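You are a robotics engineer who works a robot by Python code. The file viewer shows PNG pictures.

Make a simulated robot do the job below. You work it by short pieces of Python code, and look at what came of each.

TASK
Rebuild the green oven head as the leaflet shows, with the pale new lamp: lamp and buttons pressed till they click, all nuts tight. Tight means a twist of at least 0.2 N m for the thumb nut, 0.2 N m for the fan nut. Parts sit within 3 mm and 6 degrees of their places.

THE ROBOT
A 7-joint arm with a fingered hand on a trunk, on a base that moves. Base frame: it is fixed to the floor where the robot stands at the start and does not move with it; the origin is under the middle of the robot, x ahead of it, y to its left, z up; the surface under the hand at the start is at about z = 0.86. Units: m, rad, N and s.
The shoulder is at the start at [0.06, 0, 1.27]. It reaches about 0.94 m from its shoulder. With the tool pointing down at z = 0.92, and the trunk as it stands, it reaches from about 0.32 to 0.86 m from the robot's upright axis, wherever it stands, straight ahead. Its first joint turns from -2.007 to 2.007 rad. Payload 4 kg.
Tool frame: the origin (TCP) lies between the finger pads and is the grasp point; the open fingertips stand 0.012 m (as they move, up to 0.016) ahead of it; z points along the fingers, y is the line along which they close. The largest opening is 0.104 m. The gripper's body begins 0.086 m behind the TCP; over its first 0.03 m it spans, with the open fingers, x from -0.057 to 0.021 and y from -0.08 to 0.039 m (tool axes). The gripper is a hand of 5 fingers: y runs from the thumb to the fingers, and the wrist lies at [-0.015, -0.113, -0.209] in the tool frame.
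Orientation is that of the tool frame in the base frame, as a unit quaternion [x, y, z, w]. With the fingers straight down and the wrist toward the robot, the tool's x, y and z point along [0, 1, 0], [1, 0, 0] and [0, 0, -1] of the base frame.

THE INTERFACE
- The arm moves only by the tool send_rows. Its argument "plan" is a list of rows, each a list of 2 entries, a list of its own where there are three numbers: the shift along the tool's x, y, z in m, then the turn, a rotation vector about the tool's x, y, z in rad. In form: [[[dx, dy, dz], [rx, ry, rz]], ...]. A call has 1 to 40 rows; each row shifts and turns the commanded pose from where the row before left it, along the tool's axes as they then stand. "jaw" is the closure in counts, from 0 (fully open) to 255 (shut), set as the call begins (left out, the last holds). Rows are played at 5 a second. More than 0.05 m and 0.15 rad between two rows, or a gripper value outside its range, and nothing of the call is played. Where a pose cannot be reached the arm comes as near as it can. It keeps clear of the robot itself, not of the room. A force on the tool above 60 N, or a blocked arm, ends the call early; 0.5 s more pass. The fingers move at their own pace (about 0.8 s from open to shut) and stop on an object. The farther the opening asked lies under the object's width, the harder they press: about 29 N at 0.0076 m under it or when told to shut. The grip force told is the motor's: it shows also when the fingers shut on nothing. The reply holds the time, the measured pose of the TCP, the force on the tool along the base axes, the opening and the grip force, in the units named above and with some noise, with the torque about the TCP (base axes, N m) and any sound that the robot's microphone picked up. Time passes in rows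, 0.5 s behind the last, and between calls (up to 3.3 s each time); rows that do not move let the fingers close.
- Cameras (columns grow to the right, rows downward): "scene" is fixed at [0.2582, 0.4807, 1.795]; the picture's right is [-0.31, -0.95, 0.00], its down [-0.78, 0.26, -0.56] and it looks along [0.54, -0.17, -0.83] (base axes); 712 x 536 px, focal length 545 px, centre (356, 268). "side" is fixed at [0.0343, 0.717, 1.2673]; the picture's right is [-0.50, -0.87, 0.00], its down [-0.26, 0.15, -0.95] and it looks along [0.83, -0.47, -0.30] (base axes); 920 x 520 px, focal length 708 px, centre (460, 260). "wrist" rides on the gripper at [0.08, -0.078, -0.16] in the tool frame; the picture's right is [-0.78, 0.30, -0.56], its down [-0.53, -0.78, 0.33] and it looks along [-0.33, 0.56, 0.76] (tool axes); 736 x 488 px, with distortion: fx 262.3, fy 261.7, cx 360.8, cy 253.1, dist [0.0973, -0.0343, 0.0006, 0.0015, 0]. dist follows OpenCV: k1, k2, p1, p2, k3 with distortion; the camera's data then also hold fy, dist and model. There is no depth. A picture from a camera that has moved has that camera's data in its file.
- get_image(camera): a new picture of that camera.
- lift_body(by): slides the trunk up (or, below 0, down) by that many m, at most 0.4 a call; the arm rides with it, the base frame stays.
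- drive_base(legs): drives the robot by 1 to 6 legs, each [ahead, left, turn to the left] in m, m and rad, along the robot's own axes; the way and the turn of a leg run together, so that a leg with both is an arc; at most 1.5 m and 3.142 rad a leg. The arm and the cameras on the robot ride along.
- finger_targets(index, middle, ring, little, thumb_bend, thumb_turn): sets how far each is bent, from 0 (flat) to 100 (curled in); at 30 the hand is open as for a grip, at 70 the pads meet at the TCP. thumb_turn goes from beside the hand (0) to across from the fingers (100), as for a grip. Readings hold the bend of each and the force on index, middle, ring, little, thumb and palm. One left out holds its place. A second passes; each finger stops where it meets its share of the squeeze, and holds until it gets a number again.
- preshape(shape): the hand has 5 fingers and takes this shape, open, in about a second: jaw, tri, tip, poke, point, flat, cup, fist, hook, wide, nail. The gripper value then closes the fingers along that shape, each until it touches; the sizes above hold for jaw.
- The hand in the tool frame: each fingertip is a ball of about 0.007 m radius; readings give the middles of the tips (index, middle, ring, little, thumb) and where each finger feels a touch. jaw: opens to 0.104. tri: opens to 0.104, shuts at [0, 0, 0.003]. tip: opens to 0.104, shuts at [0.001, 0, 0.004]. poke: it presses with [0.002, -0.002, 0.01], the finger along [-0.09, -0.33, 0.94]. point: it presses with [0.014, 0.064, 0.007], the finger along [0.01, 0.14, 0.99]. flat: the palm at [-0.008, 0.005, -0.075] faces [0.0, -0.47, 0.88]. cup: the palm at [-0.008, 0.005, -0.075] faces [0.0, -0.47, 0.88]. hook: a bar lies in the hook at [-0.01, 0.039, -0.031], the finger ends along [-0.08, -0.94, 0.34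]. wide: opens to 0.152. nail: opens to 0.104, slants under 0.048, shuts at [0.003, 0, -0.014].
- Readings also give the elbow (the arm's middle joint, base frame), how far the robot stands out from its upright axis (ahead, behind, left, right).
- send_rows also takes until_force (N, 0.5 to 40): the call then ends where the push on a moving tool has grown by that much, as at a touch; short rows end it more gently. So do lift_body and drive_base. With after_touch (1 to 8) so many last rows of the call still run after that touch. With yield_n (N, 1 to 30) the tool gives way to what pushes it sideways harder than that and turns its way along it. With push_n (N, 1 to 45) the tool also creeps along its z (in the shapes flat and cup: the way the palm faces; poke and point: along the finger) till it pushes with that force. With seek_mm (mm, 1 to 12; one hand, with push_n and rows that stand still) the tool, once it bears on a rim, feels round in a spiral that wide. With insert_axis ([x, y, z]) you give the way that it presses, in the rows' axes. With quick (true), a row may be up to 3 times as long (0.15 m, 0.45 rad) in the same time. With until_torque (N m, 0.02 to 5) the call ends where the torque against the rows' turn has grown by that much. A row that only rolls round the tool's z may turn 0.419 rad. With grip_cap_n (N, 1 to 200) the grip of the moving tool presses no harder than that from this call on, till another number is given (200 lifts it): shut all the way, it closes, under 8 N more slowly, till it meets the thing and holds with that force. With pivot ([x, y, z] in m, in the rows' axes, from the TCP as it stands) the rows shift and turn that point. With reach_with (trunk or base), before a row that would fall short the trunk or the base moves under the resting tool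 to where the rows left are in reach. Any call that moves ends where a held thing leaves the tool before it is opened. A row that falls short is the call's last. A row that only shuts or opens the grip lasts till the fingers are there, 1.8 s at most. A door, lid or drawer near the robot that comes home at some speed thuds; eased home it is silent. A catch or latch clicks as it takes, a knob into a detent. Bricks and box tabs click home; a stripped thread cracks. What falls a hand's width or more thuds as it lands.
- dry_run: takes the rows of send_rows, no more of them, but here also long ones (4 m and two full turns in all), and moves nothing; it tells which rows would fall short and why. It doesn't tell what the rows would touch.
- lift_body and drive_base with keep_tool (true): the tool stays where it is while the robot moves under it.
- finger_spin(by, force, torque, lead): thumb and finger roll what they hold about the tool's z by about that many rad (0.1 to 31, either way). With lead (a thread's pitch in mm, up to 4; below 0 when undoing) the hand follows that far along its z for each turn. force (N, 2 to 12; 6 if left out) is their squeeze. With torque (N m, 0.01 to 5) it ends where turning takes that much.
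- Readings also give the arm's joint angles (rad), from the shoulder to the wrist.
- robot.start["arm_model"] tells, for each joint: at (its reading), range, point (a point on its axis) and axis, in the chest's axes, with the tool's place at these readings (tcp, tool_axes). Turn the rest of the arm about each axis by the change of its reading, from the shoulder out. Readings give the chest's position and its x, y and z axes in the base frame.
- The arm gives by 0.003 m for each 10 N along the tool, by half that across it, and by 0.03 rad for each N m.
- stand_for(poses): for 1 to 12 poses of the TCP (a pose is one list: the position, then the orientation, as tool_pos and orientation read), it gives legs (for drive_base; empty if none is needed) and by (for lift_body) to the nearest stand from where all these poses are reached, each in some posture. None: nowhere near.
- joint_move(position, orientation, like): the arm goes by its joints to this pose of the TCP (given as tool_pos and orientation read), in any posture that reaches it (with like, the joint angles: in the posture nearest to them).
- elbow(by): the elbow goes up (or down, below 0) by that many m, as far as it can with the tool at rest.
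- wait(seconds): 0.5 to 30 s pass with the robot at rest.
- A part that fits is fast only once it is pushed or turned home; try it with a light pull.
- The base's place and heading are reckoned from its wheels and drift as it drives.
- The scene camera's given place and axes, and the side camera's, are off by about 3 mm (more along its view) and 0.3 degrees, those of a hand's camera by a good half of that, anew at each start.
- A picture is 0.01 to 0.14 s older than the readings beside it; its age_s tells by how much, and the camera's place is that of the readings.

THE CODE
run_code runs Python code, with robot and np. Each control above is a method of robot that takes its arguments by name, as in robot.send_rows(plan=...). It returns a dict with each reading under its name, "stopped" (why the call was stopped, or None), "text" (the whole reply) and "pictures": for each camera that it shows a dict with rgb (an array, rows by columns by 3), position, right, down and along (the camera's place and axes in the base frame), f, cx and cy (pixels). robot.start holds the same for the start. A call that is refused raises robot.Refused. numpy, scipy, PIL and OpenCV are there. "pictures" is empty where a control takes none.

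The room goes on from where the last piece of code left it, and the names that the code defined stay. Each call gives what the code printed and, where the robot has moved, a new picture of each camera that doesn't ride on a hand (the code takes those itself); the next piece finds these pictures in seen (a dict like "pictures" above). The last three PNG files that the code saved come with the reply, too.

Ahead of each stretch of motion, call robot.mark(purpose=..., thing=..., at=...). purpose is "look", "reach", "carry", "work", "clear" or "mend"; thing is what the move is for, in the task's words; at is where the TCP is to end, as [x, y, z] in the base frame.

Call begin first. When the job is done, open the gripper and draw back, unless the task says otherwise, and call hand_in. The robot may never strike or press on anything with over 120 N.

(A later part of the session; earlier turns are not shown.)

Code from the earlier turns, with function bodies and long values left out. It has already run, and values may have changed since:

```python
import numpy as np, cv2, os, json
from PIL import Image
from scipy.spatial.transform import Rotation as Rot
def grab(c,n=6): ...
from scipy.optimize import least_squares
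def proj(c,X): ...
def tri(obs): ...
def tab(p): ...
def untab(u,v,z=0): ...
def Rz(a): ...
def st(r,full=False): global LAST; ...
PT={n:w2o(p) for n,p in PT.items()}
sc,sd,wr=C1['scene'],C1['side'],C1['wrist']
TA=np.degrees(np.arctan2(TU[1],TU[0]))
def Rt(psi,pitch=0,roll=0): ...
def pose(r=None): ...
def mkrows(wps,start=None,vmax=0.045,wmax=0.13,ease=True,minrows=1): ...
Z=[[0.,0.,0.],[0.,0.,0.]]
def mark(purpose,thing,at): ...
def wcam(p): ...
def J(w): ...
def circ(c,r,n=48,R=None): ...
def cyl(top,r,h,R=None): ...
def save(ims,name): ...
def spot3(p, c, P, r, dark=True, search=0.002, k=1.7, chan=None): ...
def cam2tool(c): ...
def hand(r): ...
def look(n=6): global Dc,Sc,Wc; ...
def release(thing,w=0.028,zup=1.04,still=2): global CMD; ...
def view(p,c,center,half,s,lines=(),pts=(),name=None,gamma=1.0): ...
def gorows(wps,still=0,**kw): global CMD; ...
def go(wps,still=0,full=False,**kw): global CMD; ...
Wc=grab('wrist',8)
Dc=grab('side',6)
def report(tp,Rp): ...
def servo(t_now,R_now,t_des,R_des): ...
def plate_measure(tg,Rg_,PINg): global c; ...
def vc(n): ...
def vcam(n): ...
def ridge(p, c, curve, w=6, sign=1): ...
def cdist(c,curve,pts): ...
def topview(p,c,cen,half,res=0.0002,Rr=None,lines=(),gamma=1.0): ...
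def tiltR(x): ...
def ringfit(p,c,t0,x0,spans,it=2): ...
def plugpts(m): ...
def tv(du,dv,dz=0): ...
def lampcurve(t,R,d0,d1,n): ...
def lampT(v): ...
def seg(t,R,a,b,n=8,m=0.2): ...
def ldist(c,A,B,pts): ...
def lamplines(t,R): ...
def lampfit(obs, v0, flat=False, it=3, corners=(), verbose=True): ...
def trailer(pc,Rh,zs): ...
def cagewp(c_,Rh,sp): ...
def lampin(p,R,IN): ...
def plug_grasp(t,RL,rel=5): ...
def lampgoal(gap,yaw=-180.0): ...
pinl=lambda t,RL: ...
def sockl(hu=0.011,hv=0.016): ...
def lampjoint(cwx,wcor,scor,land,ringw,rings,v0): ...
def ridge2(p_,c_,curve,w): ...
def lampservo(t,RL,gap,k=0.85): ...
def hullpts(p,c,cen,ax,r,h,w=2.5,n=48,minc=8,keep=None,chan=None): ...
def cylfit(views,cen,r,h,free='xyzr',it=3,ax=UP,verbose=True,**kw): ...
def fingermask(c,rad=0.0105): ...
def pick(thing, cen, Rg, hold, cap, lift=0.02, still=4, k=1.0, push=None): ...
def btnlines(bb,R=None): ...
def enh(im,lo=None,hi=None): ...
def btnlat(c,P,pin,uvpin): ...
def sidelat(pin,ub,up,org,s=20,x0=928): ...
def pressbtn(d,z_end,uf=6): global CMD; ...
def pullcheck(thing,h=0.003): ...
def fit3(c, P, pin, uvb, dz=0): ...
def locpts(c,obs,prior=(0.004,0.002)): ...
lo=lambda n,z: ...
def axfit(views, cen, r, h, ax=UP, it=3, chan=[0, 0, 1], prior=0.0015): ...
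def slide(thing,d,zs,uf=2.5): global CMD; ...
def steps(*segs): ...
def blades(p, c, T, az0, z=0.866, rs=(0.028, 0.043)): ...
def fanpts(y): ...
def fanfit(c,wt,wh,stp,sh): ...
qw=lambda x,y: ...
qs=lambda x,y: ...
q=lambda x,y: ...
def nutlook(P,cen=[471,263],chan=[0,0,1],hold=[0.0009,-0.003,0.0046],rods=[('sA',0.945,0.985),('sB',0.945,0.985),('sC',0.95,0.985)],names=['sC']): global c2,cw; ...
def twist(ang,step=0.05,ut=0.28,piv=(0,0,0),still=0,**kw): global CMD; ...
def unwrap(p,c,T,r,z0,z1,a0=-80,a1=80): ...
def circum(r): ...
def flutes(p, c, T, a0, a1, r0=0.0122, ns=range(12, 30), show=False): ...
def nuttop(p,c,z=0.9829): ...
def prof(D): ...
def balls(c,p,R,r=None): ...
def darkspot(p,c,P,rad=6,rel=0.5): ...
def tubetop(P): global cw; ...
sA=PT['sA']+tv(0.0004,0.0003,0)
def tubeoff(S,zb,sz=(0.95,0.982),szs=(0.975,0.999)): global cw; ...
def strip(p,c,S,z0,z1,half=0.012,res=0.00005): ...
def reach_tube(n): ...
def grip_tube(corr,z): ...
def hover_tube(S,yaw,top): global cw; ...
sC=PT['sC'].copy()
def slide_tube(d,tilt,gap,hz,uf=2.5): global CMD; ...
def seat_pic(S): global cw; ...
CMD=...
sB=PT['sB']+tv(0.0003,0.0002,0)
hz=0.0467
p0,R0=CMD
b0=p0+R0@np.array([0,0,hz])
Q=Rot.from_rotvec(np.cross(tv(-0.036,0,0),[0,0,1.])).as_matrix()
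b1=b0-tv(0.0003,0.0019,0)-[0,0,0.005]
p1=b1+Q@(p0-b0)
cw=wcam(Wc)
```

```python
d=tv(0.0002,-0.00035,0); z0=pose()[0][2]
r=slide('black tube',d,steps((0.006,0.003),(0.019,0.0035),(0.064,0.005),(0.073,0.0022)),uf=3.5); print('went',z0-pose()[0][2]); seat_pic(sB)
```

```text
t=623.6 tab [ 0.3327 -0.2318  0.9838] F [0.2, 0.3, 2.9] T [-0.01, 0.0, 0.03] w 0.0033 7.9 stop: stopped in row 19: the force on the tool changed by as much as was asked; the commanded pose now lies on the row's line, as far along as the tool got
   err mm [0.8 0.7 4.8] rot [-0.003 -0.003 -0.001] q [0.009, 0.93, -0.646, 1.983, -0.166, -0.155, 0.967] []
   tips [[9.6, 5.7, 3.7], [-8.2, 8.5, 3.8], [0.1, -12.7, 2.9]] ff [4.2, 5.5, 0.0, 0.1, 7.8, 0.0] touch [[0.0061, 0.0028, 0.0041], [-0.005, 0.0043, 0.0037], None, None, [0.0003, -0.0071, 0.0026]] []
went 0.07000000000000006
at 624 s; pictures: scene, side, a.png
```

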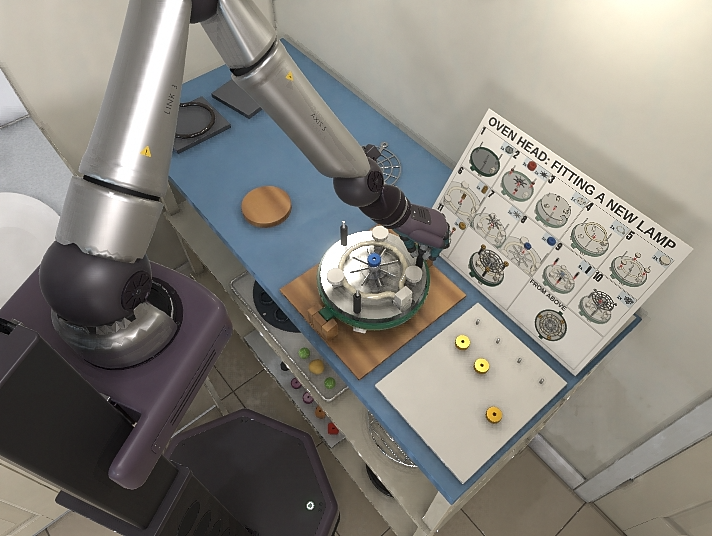

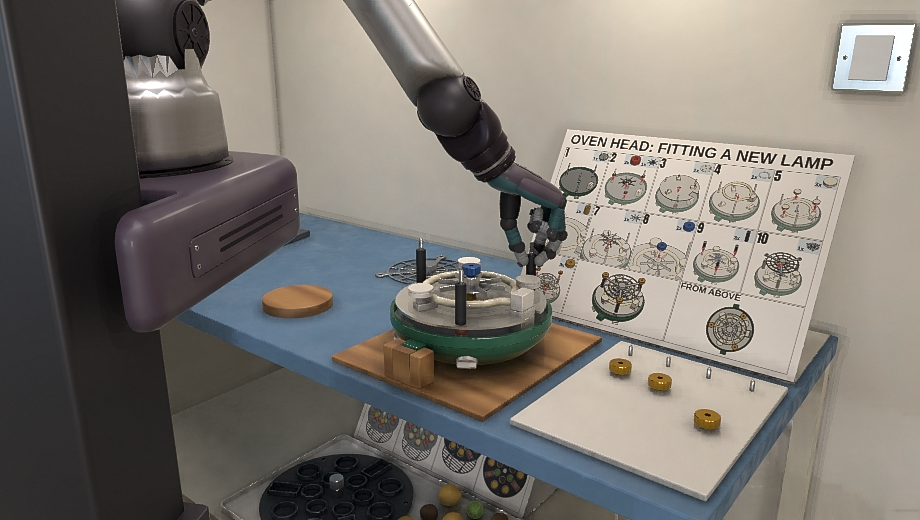

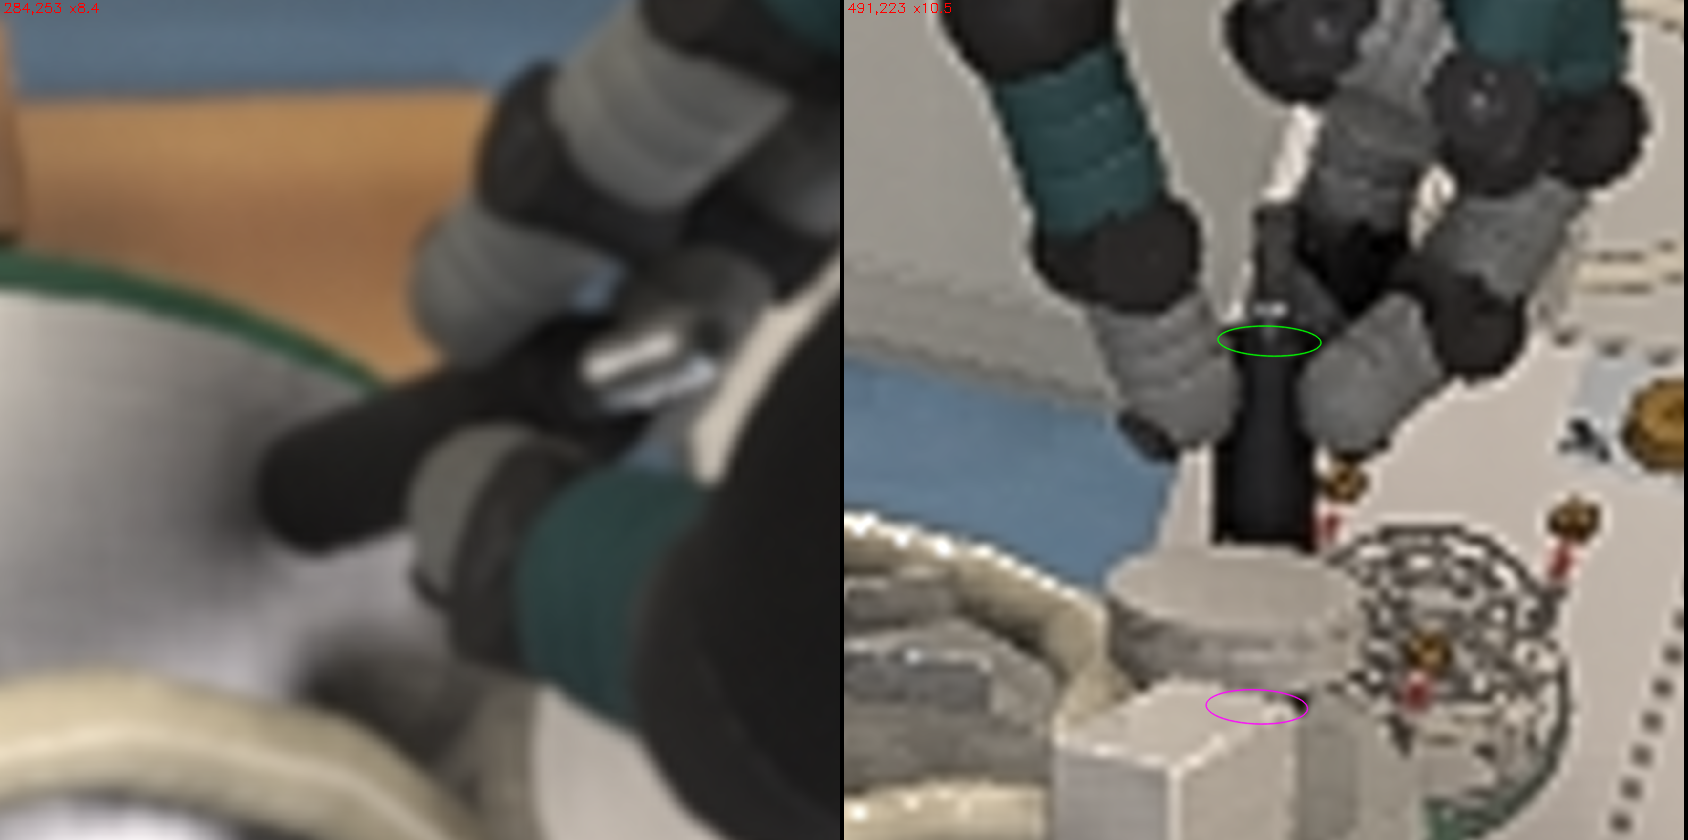

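```python
release('black tube',w=0.03,zup=1.03)
Gc=(PT['g1']+PT['g2']+PT['g3'])/3; print(tab(Gc),tab(PT['gtop']))
Rgd=Rt(-69); hv=Gc*[1,1,0]+[0,0,0.903]; p0=CMD[0]
wp=[(untab(0.40,-0.25,1.04),None),(untab(0.58,-0.335,1.0),Rt(-78)),(hv+[0,0,0.03],Rgd),(hv,Rgd,0.015)]
t=robot.dry_run(plan=mkrows(wp,vmax=0.04)[0])['text']; assert t.startswith('every row is in reach'),t
mark('reach','wire guard',Gc*[1,1,0]+[0,0,0.876])
r=go(wp,vmax=0.04,jaw=J(0.038),still=1); hand(r)
look(8); cw=wcam(Wc)
Image.fromarray(view(Wc,cw,[368,244],(368,244),2,pts=[PT[n] for n in ['g1','g2','g3','gtop']])).save('a.png')
save([view(Dc,sd,Gc,(60,35),8,pts=[PT[n] for n in ['g1','g2','g3','gtop']]),view(Sc,sc,Gc,(45,35),8,pts=[PT[n] for n in ['g1','g2','g3','gtop']])],'b.png')
```

```text
t=626.0 tab [ 0.3322 -0.2325  1.0316] F [-0.1, -0.3, 0.1] T [0.0, 0.05, -0.05] w 0.028 0.1 stop: None
[]
[ 0.6424 -0.376   0.8637] [ 0.6417 -0.377   0.8757]
t=629.2 tab [ 0.6413 -0.3762  0.9048] F [0.5, 0.5, 0.5] T [0.04, 0.0, -0.03] w 0.0351 0.1 stop: None
   rows 14 err mm [-1.  -0.6  1.8] rot [-0.006 -0.002 -0.003] q [0.206, 1.229, 0.059, 1.243, -0.548, 0.023, 0.471] []
   tips [[8.9, 26.7, 4.5], [-8.3, 26.7, 3.7], [0.2, -26.7, 3.1]] ff [0.0, 0.1, 0.0, 0.0, 0.0, 0.0] touch None []
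at 629 s; pictures: scene, side, a.png, b.png
```

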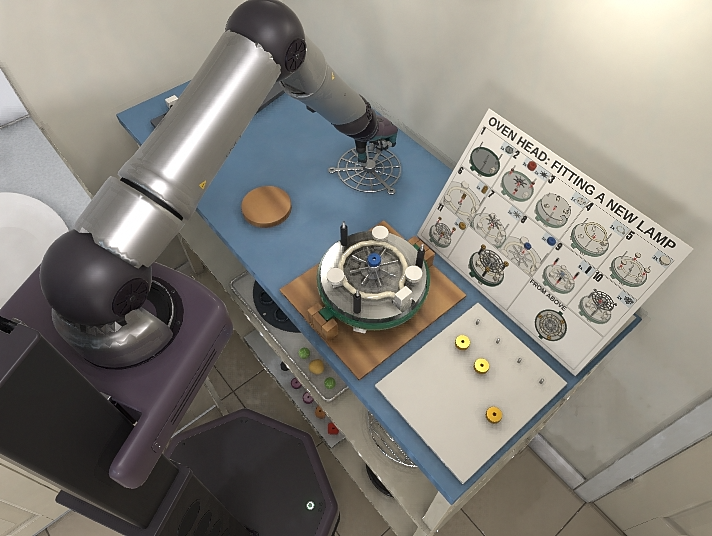

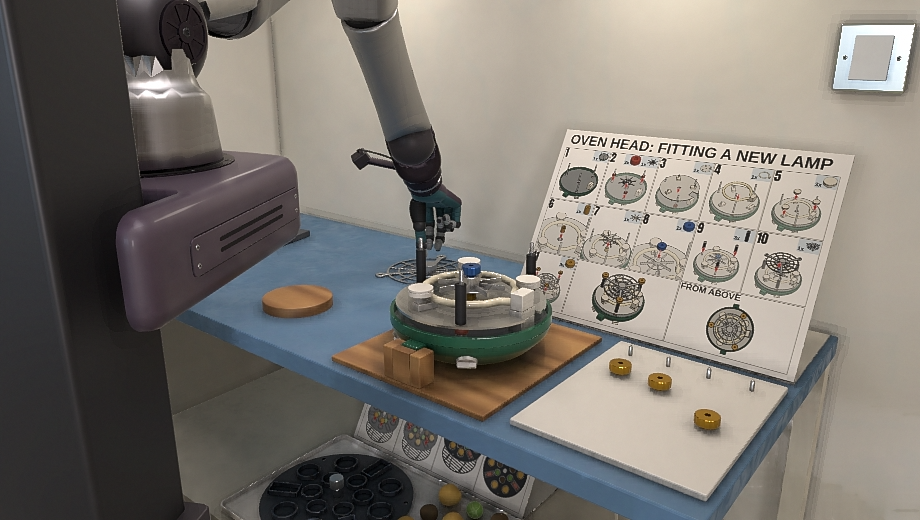

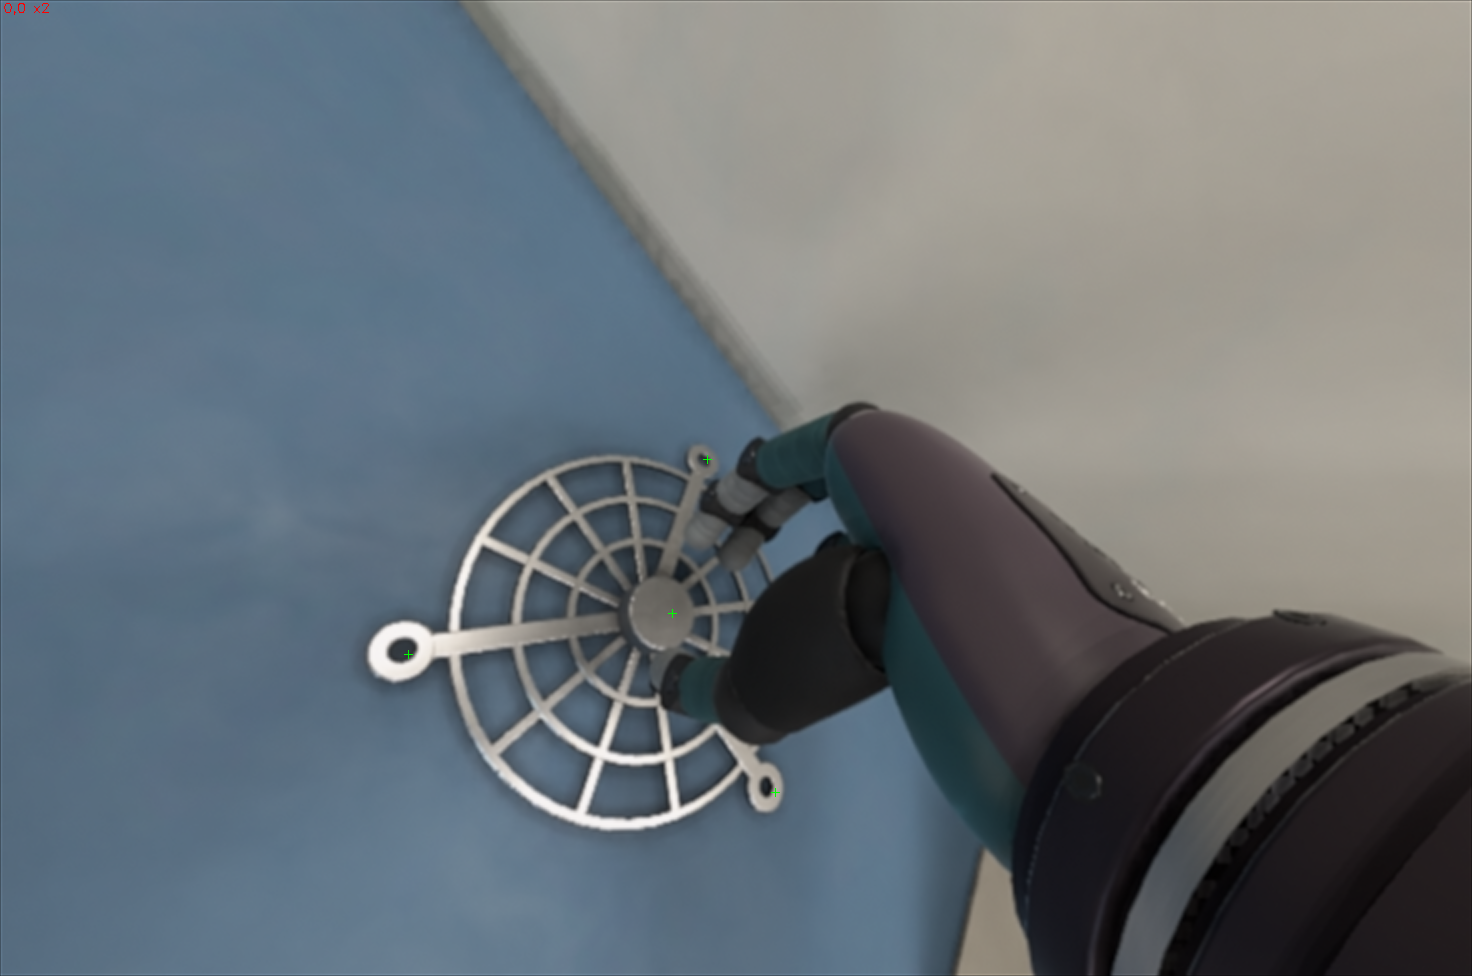

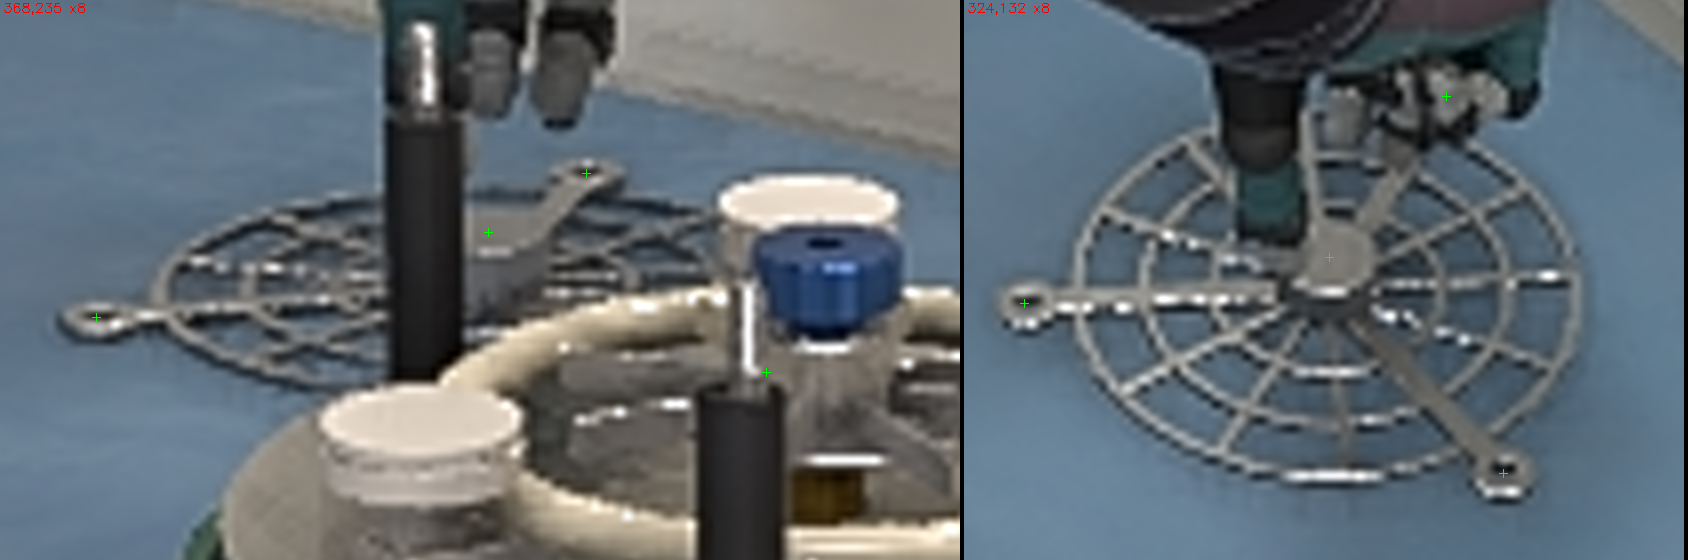

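```python
Wg=Wc; cg=cw
save([view(Wc,cw,[200,325],22,11),view(Wc,cw,[351,231],22,11),view(Wc,cw,[383,394],22,11)],'a.png')
save([view(Wc,cw,[330,306],40,12)],'b.png')
print([round(np.linalg.norm((PT[a]-PT[b])[:2])/np.sqrt(3)*1e3,2) for a,b in [('sA','sB'),('sB','sC'),('sC','sA'),('g1','g2'),('g2','g3'),('g3','g1')]])
```

```text
[np.float64(88.04), np.float64(87.94), np.float64(88.5), np.float64(89.19), np.float64(89.94), np.float64(88.85)]
at 629 s; pictures: a.png, b.png
```

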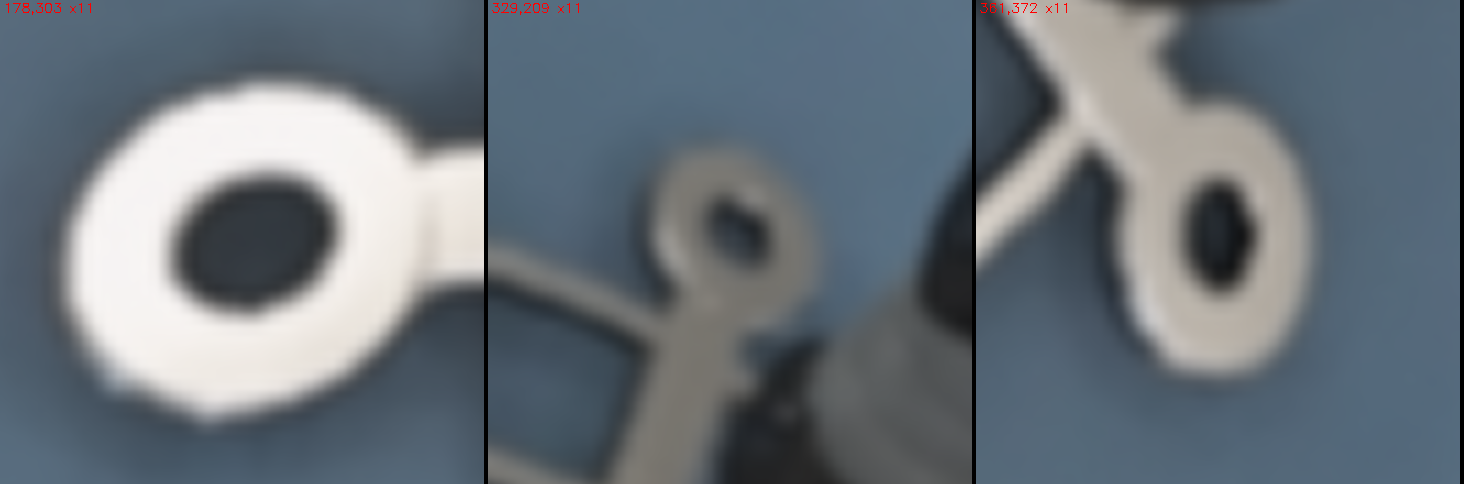

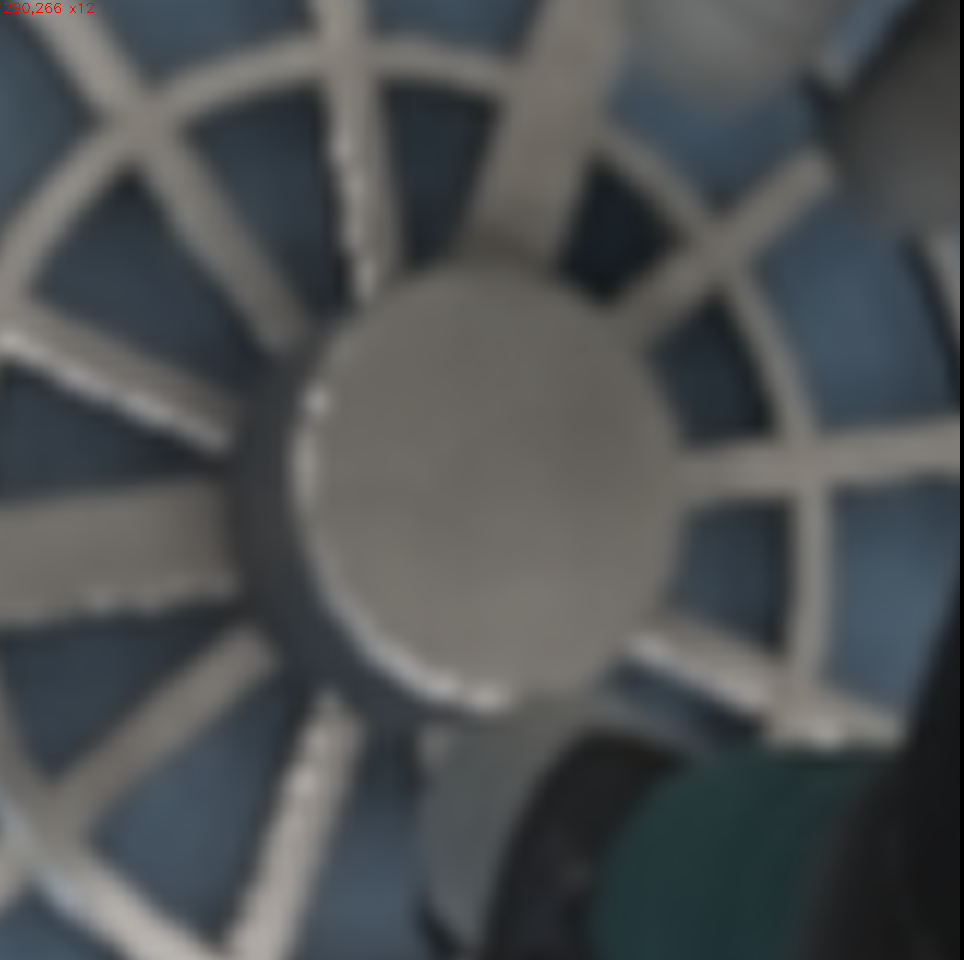

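```python
RG=0.0882
def geyes(x): # x: centre(3), yaw, tiltx, tilty
    Rr=Rot.from_rotvec([x[4],x[5],0]).as_matrix()@Rot.from_rotvec([0,0,x[3]]).as_matrix()
    return np.array([x[:3]+Rr@np.array([np.cos(a),np.sin(a),0])*RG for a in np.radians([0,-120,120])]),Rr
uvs=np.array([[201.2,325.3],[351.7,230.1],[383.2,393.5]]); uk=np.array([330.7,306.6])
def f(z):
    E,Rr=geyes(np.r_[z[:4],0,0]); return np.r_[(proj(cg,E)-uvs).ravel(),proj(cg,z[:3]+[0,0,z[4]])-uk]
s=least_squares(f,np.r_[Gc,np.radians(56+TA),0.013],x_scale=[1e-3,1e-3,1e-3,1e-2,1e-3]); print(tab(s.x[:3]),np.degrees(s.x[3])-TA,s.x[4],np.round(s.fun,2))
pc_,Rc_=cam2tool(cg); K=s.x[:3]+[0,0,s.x[4]]; print('cam tcp',tab(pc_),'knob top in tool',Rc_.T@(K-pc_),'kin',tab(pose()[0]))
GX=s.x.copy()
E,_=geyes(np.r_[s.x[:4],0,0])
L=cyl(K,0.013,0.012)+[circ(e,0.0095) for e in E]+[circ(e,0.004) for e in E]
save([view(Wc,cw,[330,306],32,12,lines=L),view(Wc,cw,[200,325],22,11,lines=L),view(Wc,cw,[383,394],22,11,lines=L)],'a.png')
print(tab(tri([(cg,uk),(sc,np.array([324+(1329-964)/8,132+258/8]))])))
```

```text
[ 0.6447 -0.3751  0.8621] 54.437279645734094 0.0106174995626605 [ 0.01  0.05  0.    0.13  0.07  0.05 -0.08 -0.21]
cam tcp [ 0.6435 -0.3752  0.9044] knob top in tool [0.0011 0.0001 0.0317] kin [ 0.6413 -0.3762  0.9048]
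[ 0.644  -0.3771  0.8721]
at 629 s; pictures: a.png
```

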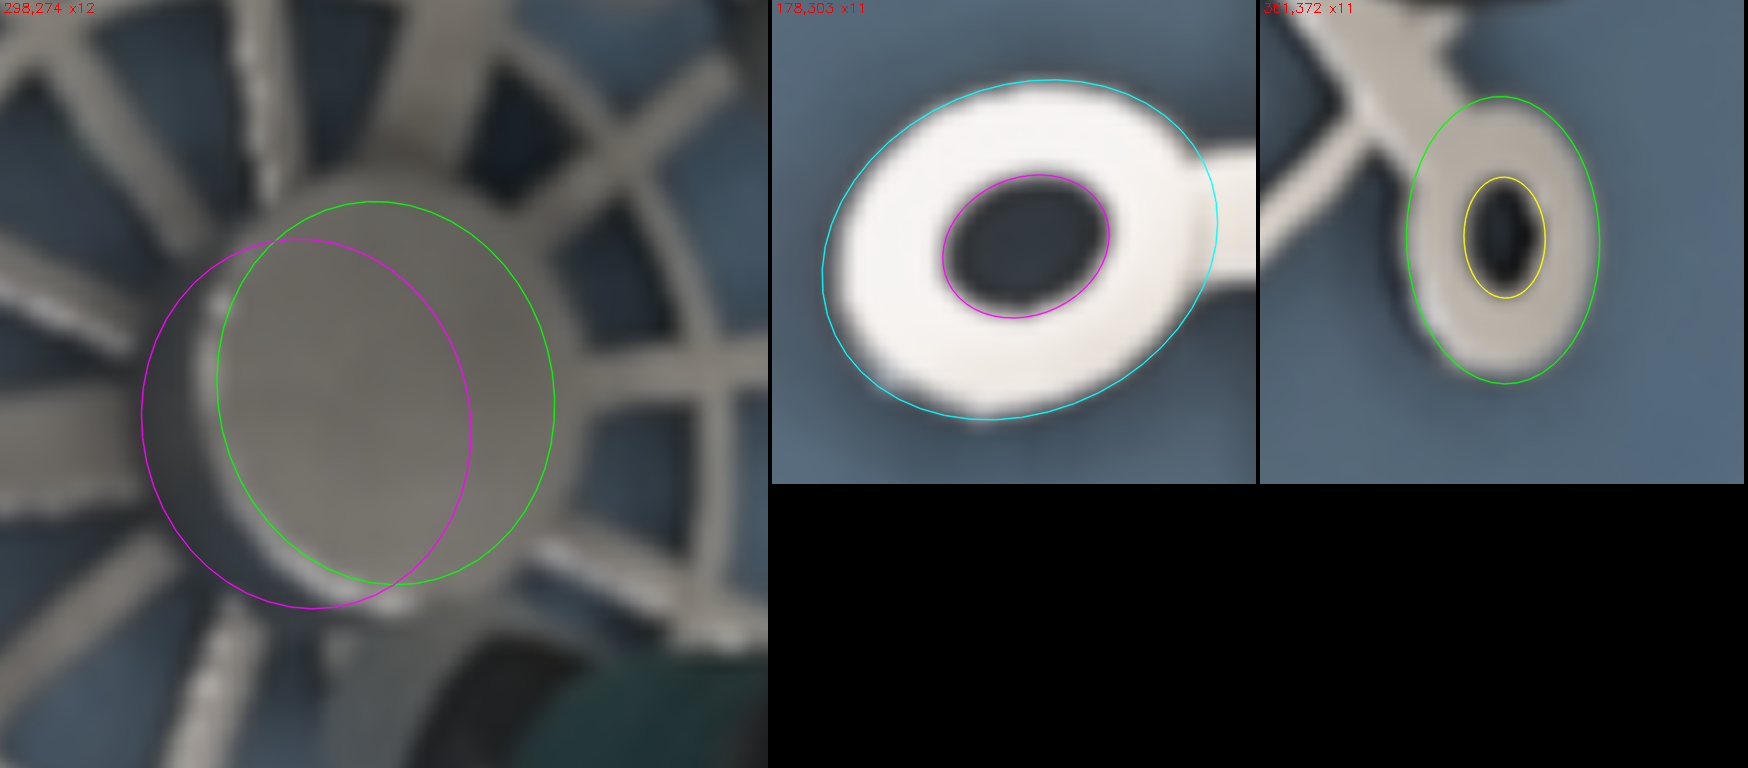

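```python
p0=CMD[0]+CMD[1]@np.array([0,-0.0006,0]); z0=pose()[0][2]
r=gorows([(p0-[0,0,z],None) for z in steps((0.02,0.005),(0.025,0.0025),(0.033,0.001))],until_force=2.5); hand(r); print('went',z0-pose()[0][2])
if r['stopped']: CMD=[np.r_[p0[:2],CMD[0][2]-0.0015],Rgd]
look(8); cw=wcam(Wc)
save([view(Wc,cw,[345,300],50,8),view(Dc,sd,Gc+[0,0,0.01],(30,25),16)],'a.png')
```

```text
t=632.5 tab [ 0.6412 -0.3768  0.8761] F [0.5, -0.1, -0.7] T [0.02, -0.03, -0.03] w 0.0379 0.1 stop: stopped in row 14: the force on the tool changed by as much as was asked; the commanded pose now lies on the row's line, as far along as the tool got
   err mm [-0.4 -1.7  6.1] rot [-0.006 -0.002 -0.003] q [0.19, 1.299, 0.033, 1.199, -0.534, -0.009, 0.476] []
   tips [[8.6, 26.1, 3.7], [-8.3, 26.7, 3.7], [0.2, -26.7, 3.1]] ff [0.0, 0.0, 0.0, 0.0, 0.1, 0.1] touch None []
went 0.02870000000000006
at 632 s; pictures: scene, side, a.png
```

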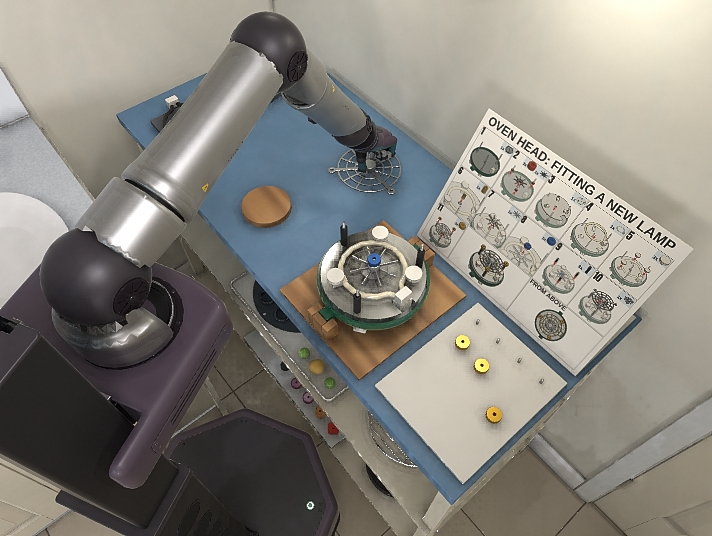

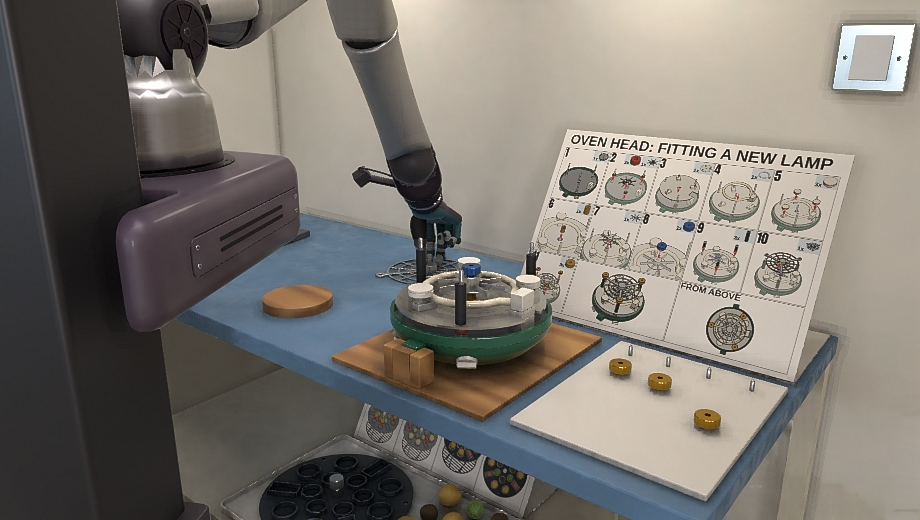

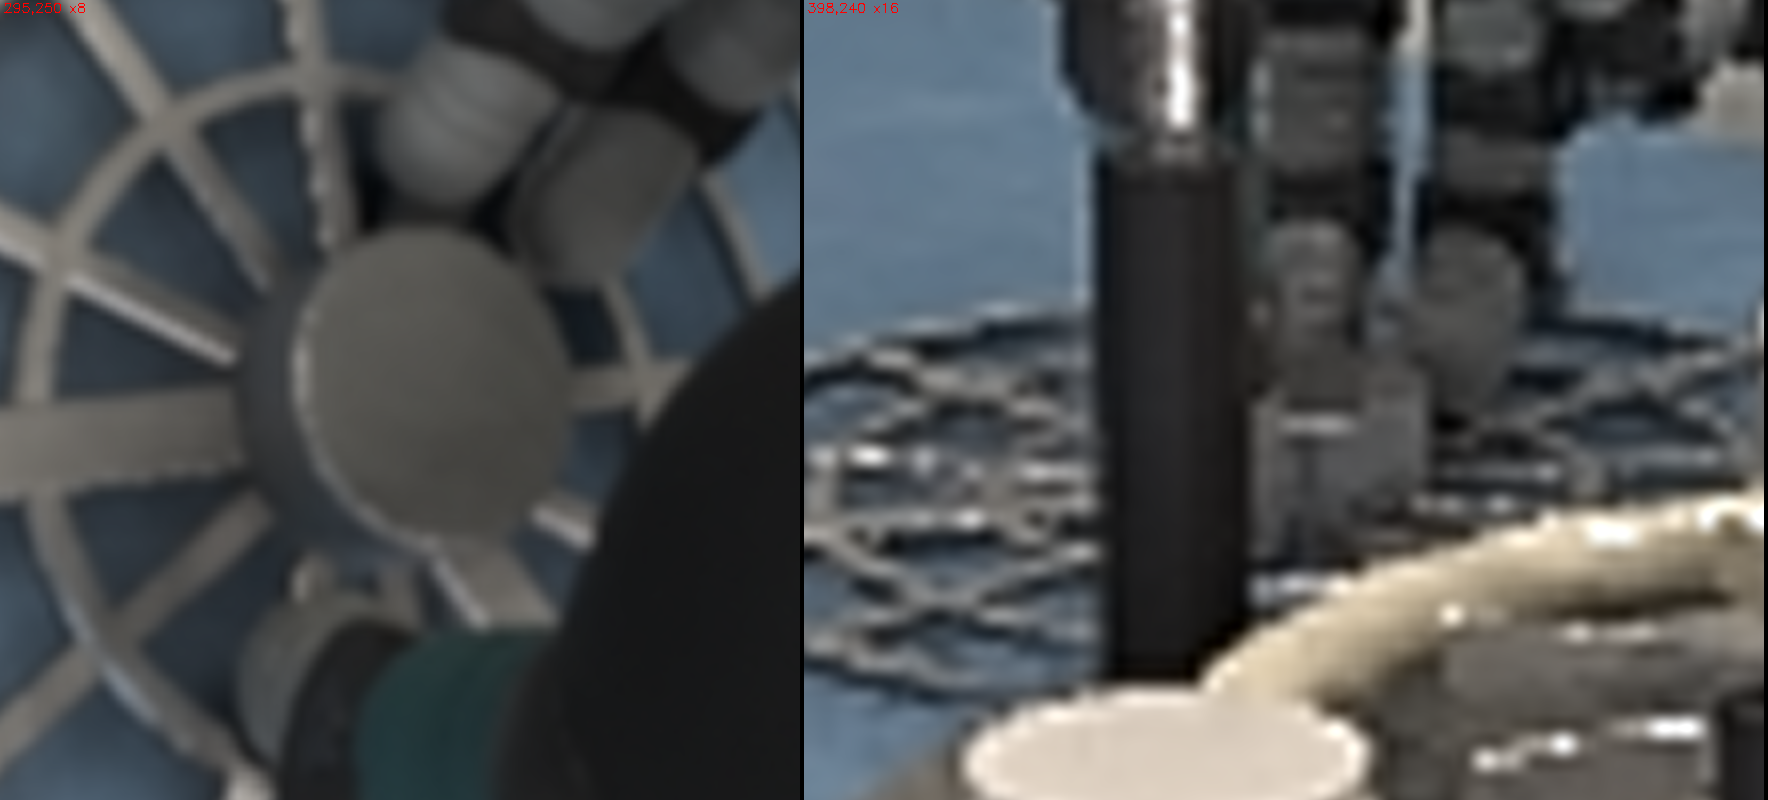

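```python
def gfit(p,c,x0,free=4,search=0.004,uvs=None,verbose=True):
    E,_=geyes(x0)
    if uvs is None:
        o=[spot3(p,c,e,0.0036,search=search,k=1.9) for e in E]; uvs=np.array([a for a,b in o]); sc_=[round(b) for a,b in o]
    else: sc_=None
    def f(z):
        x=x0.copy(); x[:free]=z; return (proj(c,geyes(x)[0])-uvs).ravel()
    s=least_squares(f,x0[:free],x_scale=[1e-3,1e-3,1e-3,1e-2,1e-2,1e-2][:free]); x=x0.copy(); x[:free]=s.x
    pc_,Rc_=cam2tool(c)
    if verbose: print('guard',tab(x[:3]),'yaw',round(np.degrees(x[3])-TA,2),'tilt',np.round(x[4:],4),'res',np.round(s.fun,2),'scores',sc_,'in tool mm',np.round(Rc_.T@(x[:3]-pc_)*1e3,1),'px',np.round(uvs,1).tolist())
    return x,uvs
gx,guv=gfit(Wc,cw,np.r_[GX[:4],0,0])
E,_=geyes(gx); pc_,Rc_=cam2tool(cw)
L=cyl(gx[:3]+[0,0,0.0106],0.0152,0.009)+[circ(e,0.009) for e in E]
save([view(Wc,cw,[345,300],50,8,lines=L+balls(cw,pc_,Rc_))]+[view(Wc,cw,e,20,8,lines=L) for e in E],'a.png')
```

```text
guard [ 0.6433 -0.3756  0.8632] yaw 54.4 tilt [0. 0.] res [-0.01 -0.03 -0.06  0.05  0.06  0.  ] scores [163, 54, 103] in tool mm [ 1.9  0.2 12.7] px [[206.3, 317.4], [367.7, 217.3], [406.5, 396.0]]
at 632 s; pictures: a.png
```

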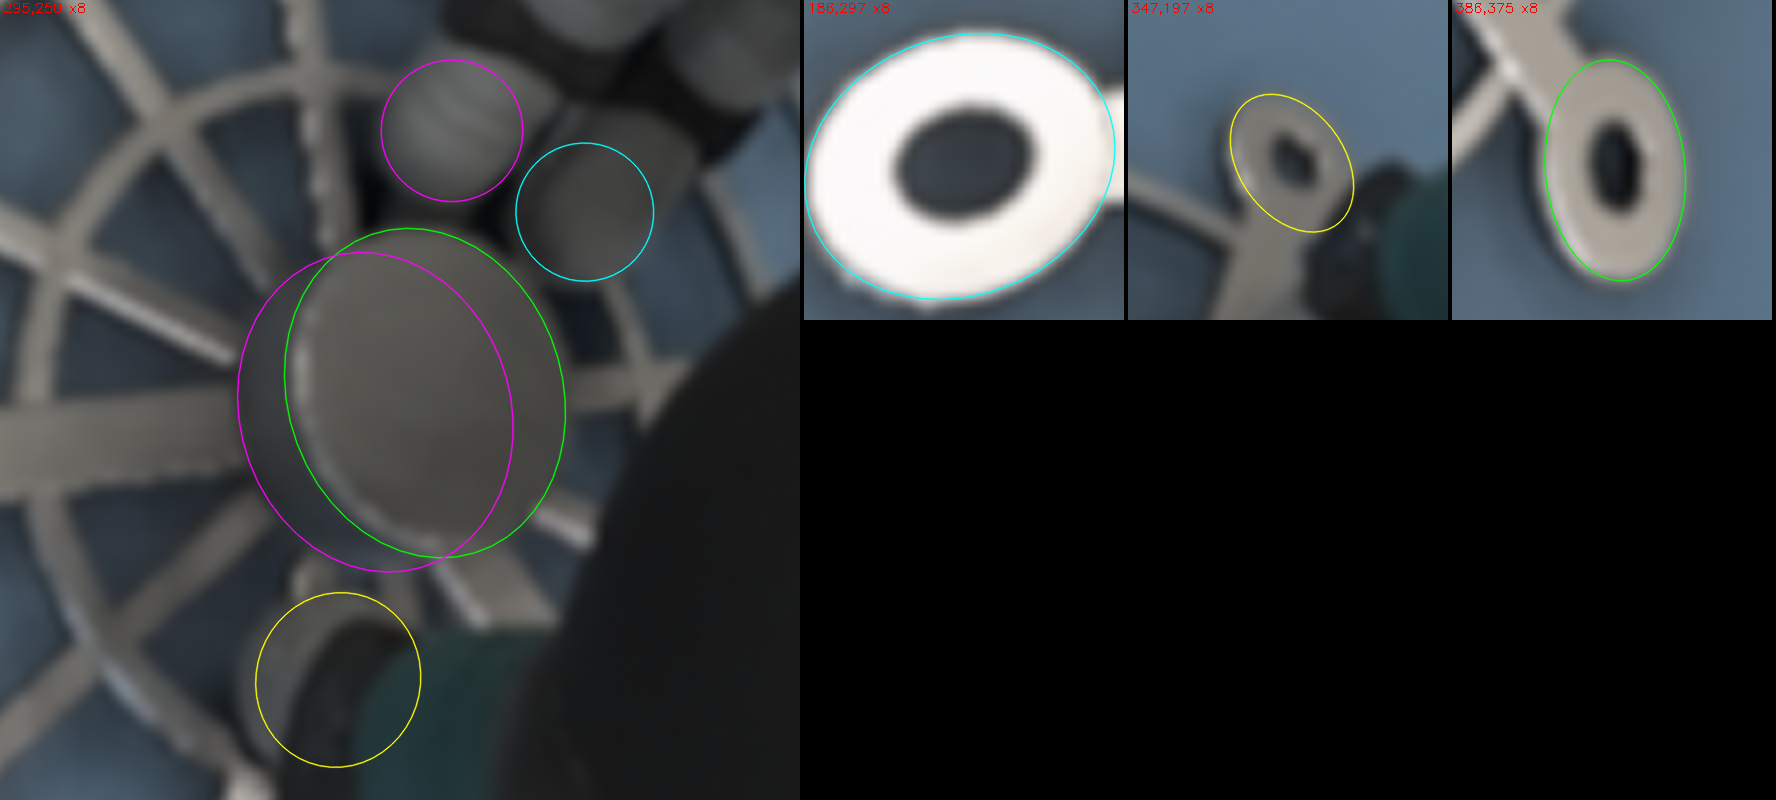

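```python
r=st(robot.send_rows(plan=[Z]*4,jaw=255,grip_cap_n=11)); hand(r)
Wa=grab('wrist',4); ca=wcam(Wa); gx1,_=gfit(Wa,ca,gx)
HCc=(sA+sB+sC)/3
mark('carry','wire guard',HCc*[1,1,0]+[0,0,1.002])
r=go([(CMD[0]+[0,0,0.006],None,0.004),(CMD[0]+[0,0,0.03],None,0.012)],ease=False); hand(r)
look(6); cw=wcam(Wc); pc_,Rc_=cam2tool(cw); pa,Ra=cam2tool(ca)
x0=gx1.copy(); x0[:3]=pc_+Rc_@Ra.T@(gx1[:3]-pa)
gx2,_=gfit(Wc,cw,x0,free=6,search=0.006)
E,_=geyes(gx2); L=cyl(gx2[:3]+[0,0,0.0106],0.0152,0.009)+[circ(e,0.009) for e in E]
save([view(Wc,cw,[330,305],(150,110),3.5,lines=L),view(Dc,sd,gx2[:3],(55,40),7,lines=L)],'a.png')
```

```text
t=634.3 tab [ 0.6426 -0.3753  0.8757] F [-0.2, 0.2, 0.7] T [-0.02, 0.0, -0.05] w 0.0231 8.0 stop: None
   tips [[9.0, 19.0, 3.7], [-8.7, 18.1, 3.7], [0.1, -19.0, 3.2]] ff [4.7, 3.6, 0.0, 0.0, 7.7, 0.1] touch [[0.0072, 0.0158, 0.0053], [-0.0062, 0.0151, 0.0041], None, None, [-0.0005, -0.0145, 0.0034]] []
guard [ 0.6441 -0.377   0.8634] yaw 55.55 tilt [0. 0.] res [ 0.01 -0.04 -0.1   0.03  0.07  0.03] scores [162, 52, 95] in tool mm [ 1.2  1.1 12.7] px [[208.6, 319.9], [367.1, 216.1], [408.5, 393.1]]
t=635.9 tab [ 0.6436 -0.3757  0.9057] F [0.0, 0.6, -1.9] T [-0.01, -0.03, 0.05] w 0.0218 10.7 stop: None
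   rows 4 err mm [1.4 0.2 1.1] rot [-0.006 -0.002 -0.003] q [0.202, 1.227, 0.058, 1.244, -0.538, 0.023, 0.463] []
   tips [[9.0, 19.0, 3.7], [-8.7, 18.1, 3.7], [0.1, -19.0, 3.2]] ff [5.5, 5.8, 0.0, 0.0, 9.8, 0.0] touch [[0.0068, 0.014, 0.0039], [-0.0065, 0.0151, 0.0033], None, None, [-0.0004, -0.0143, 0.0031]] []
guard [ 0.6442 -0.3758  0.8924] yaw 55.86 tilt [-0.0065  0.0029] res [-0.  0.  0.  0.  0.  0.] scores [139, 39, 76] in tool mm [ 1.2  1.4 13.1] px [[208.7, 320.3], [366.6, 215.7], [408.8, 392.3]]
at 636 s; pictures: scene, side, a.png
```

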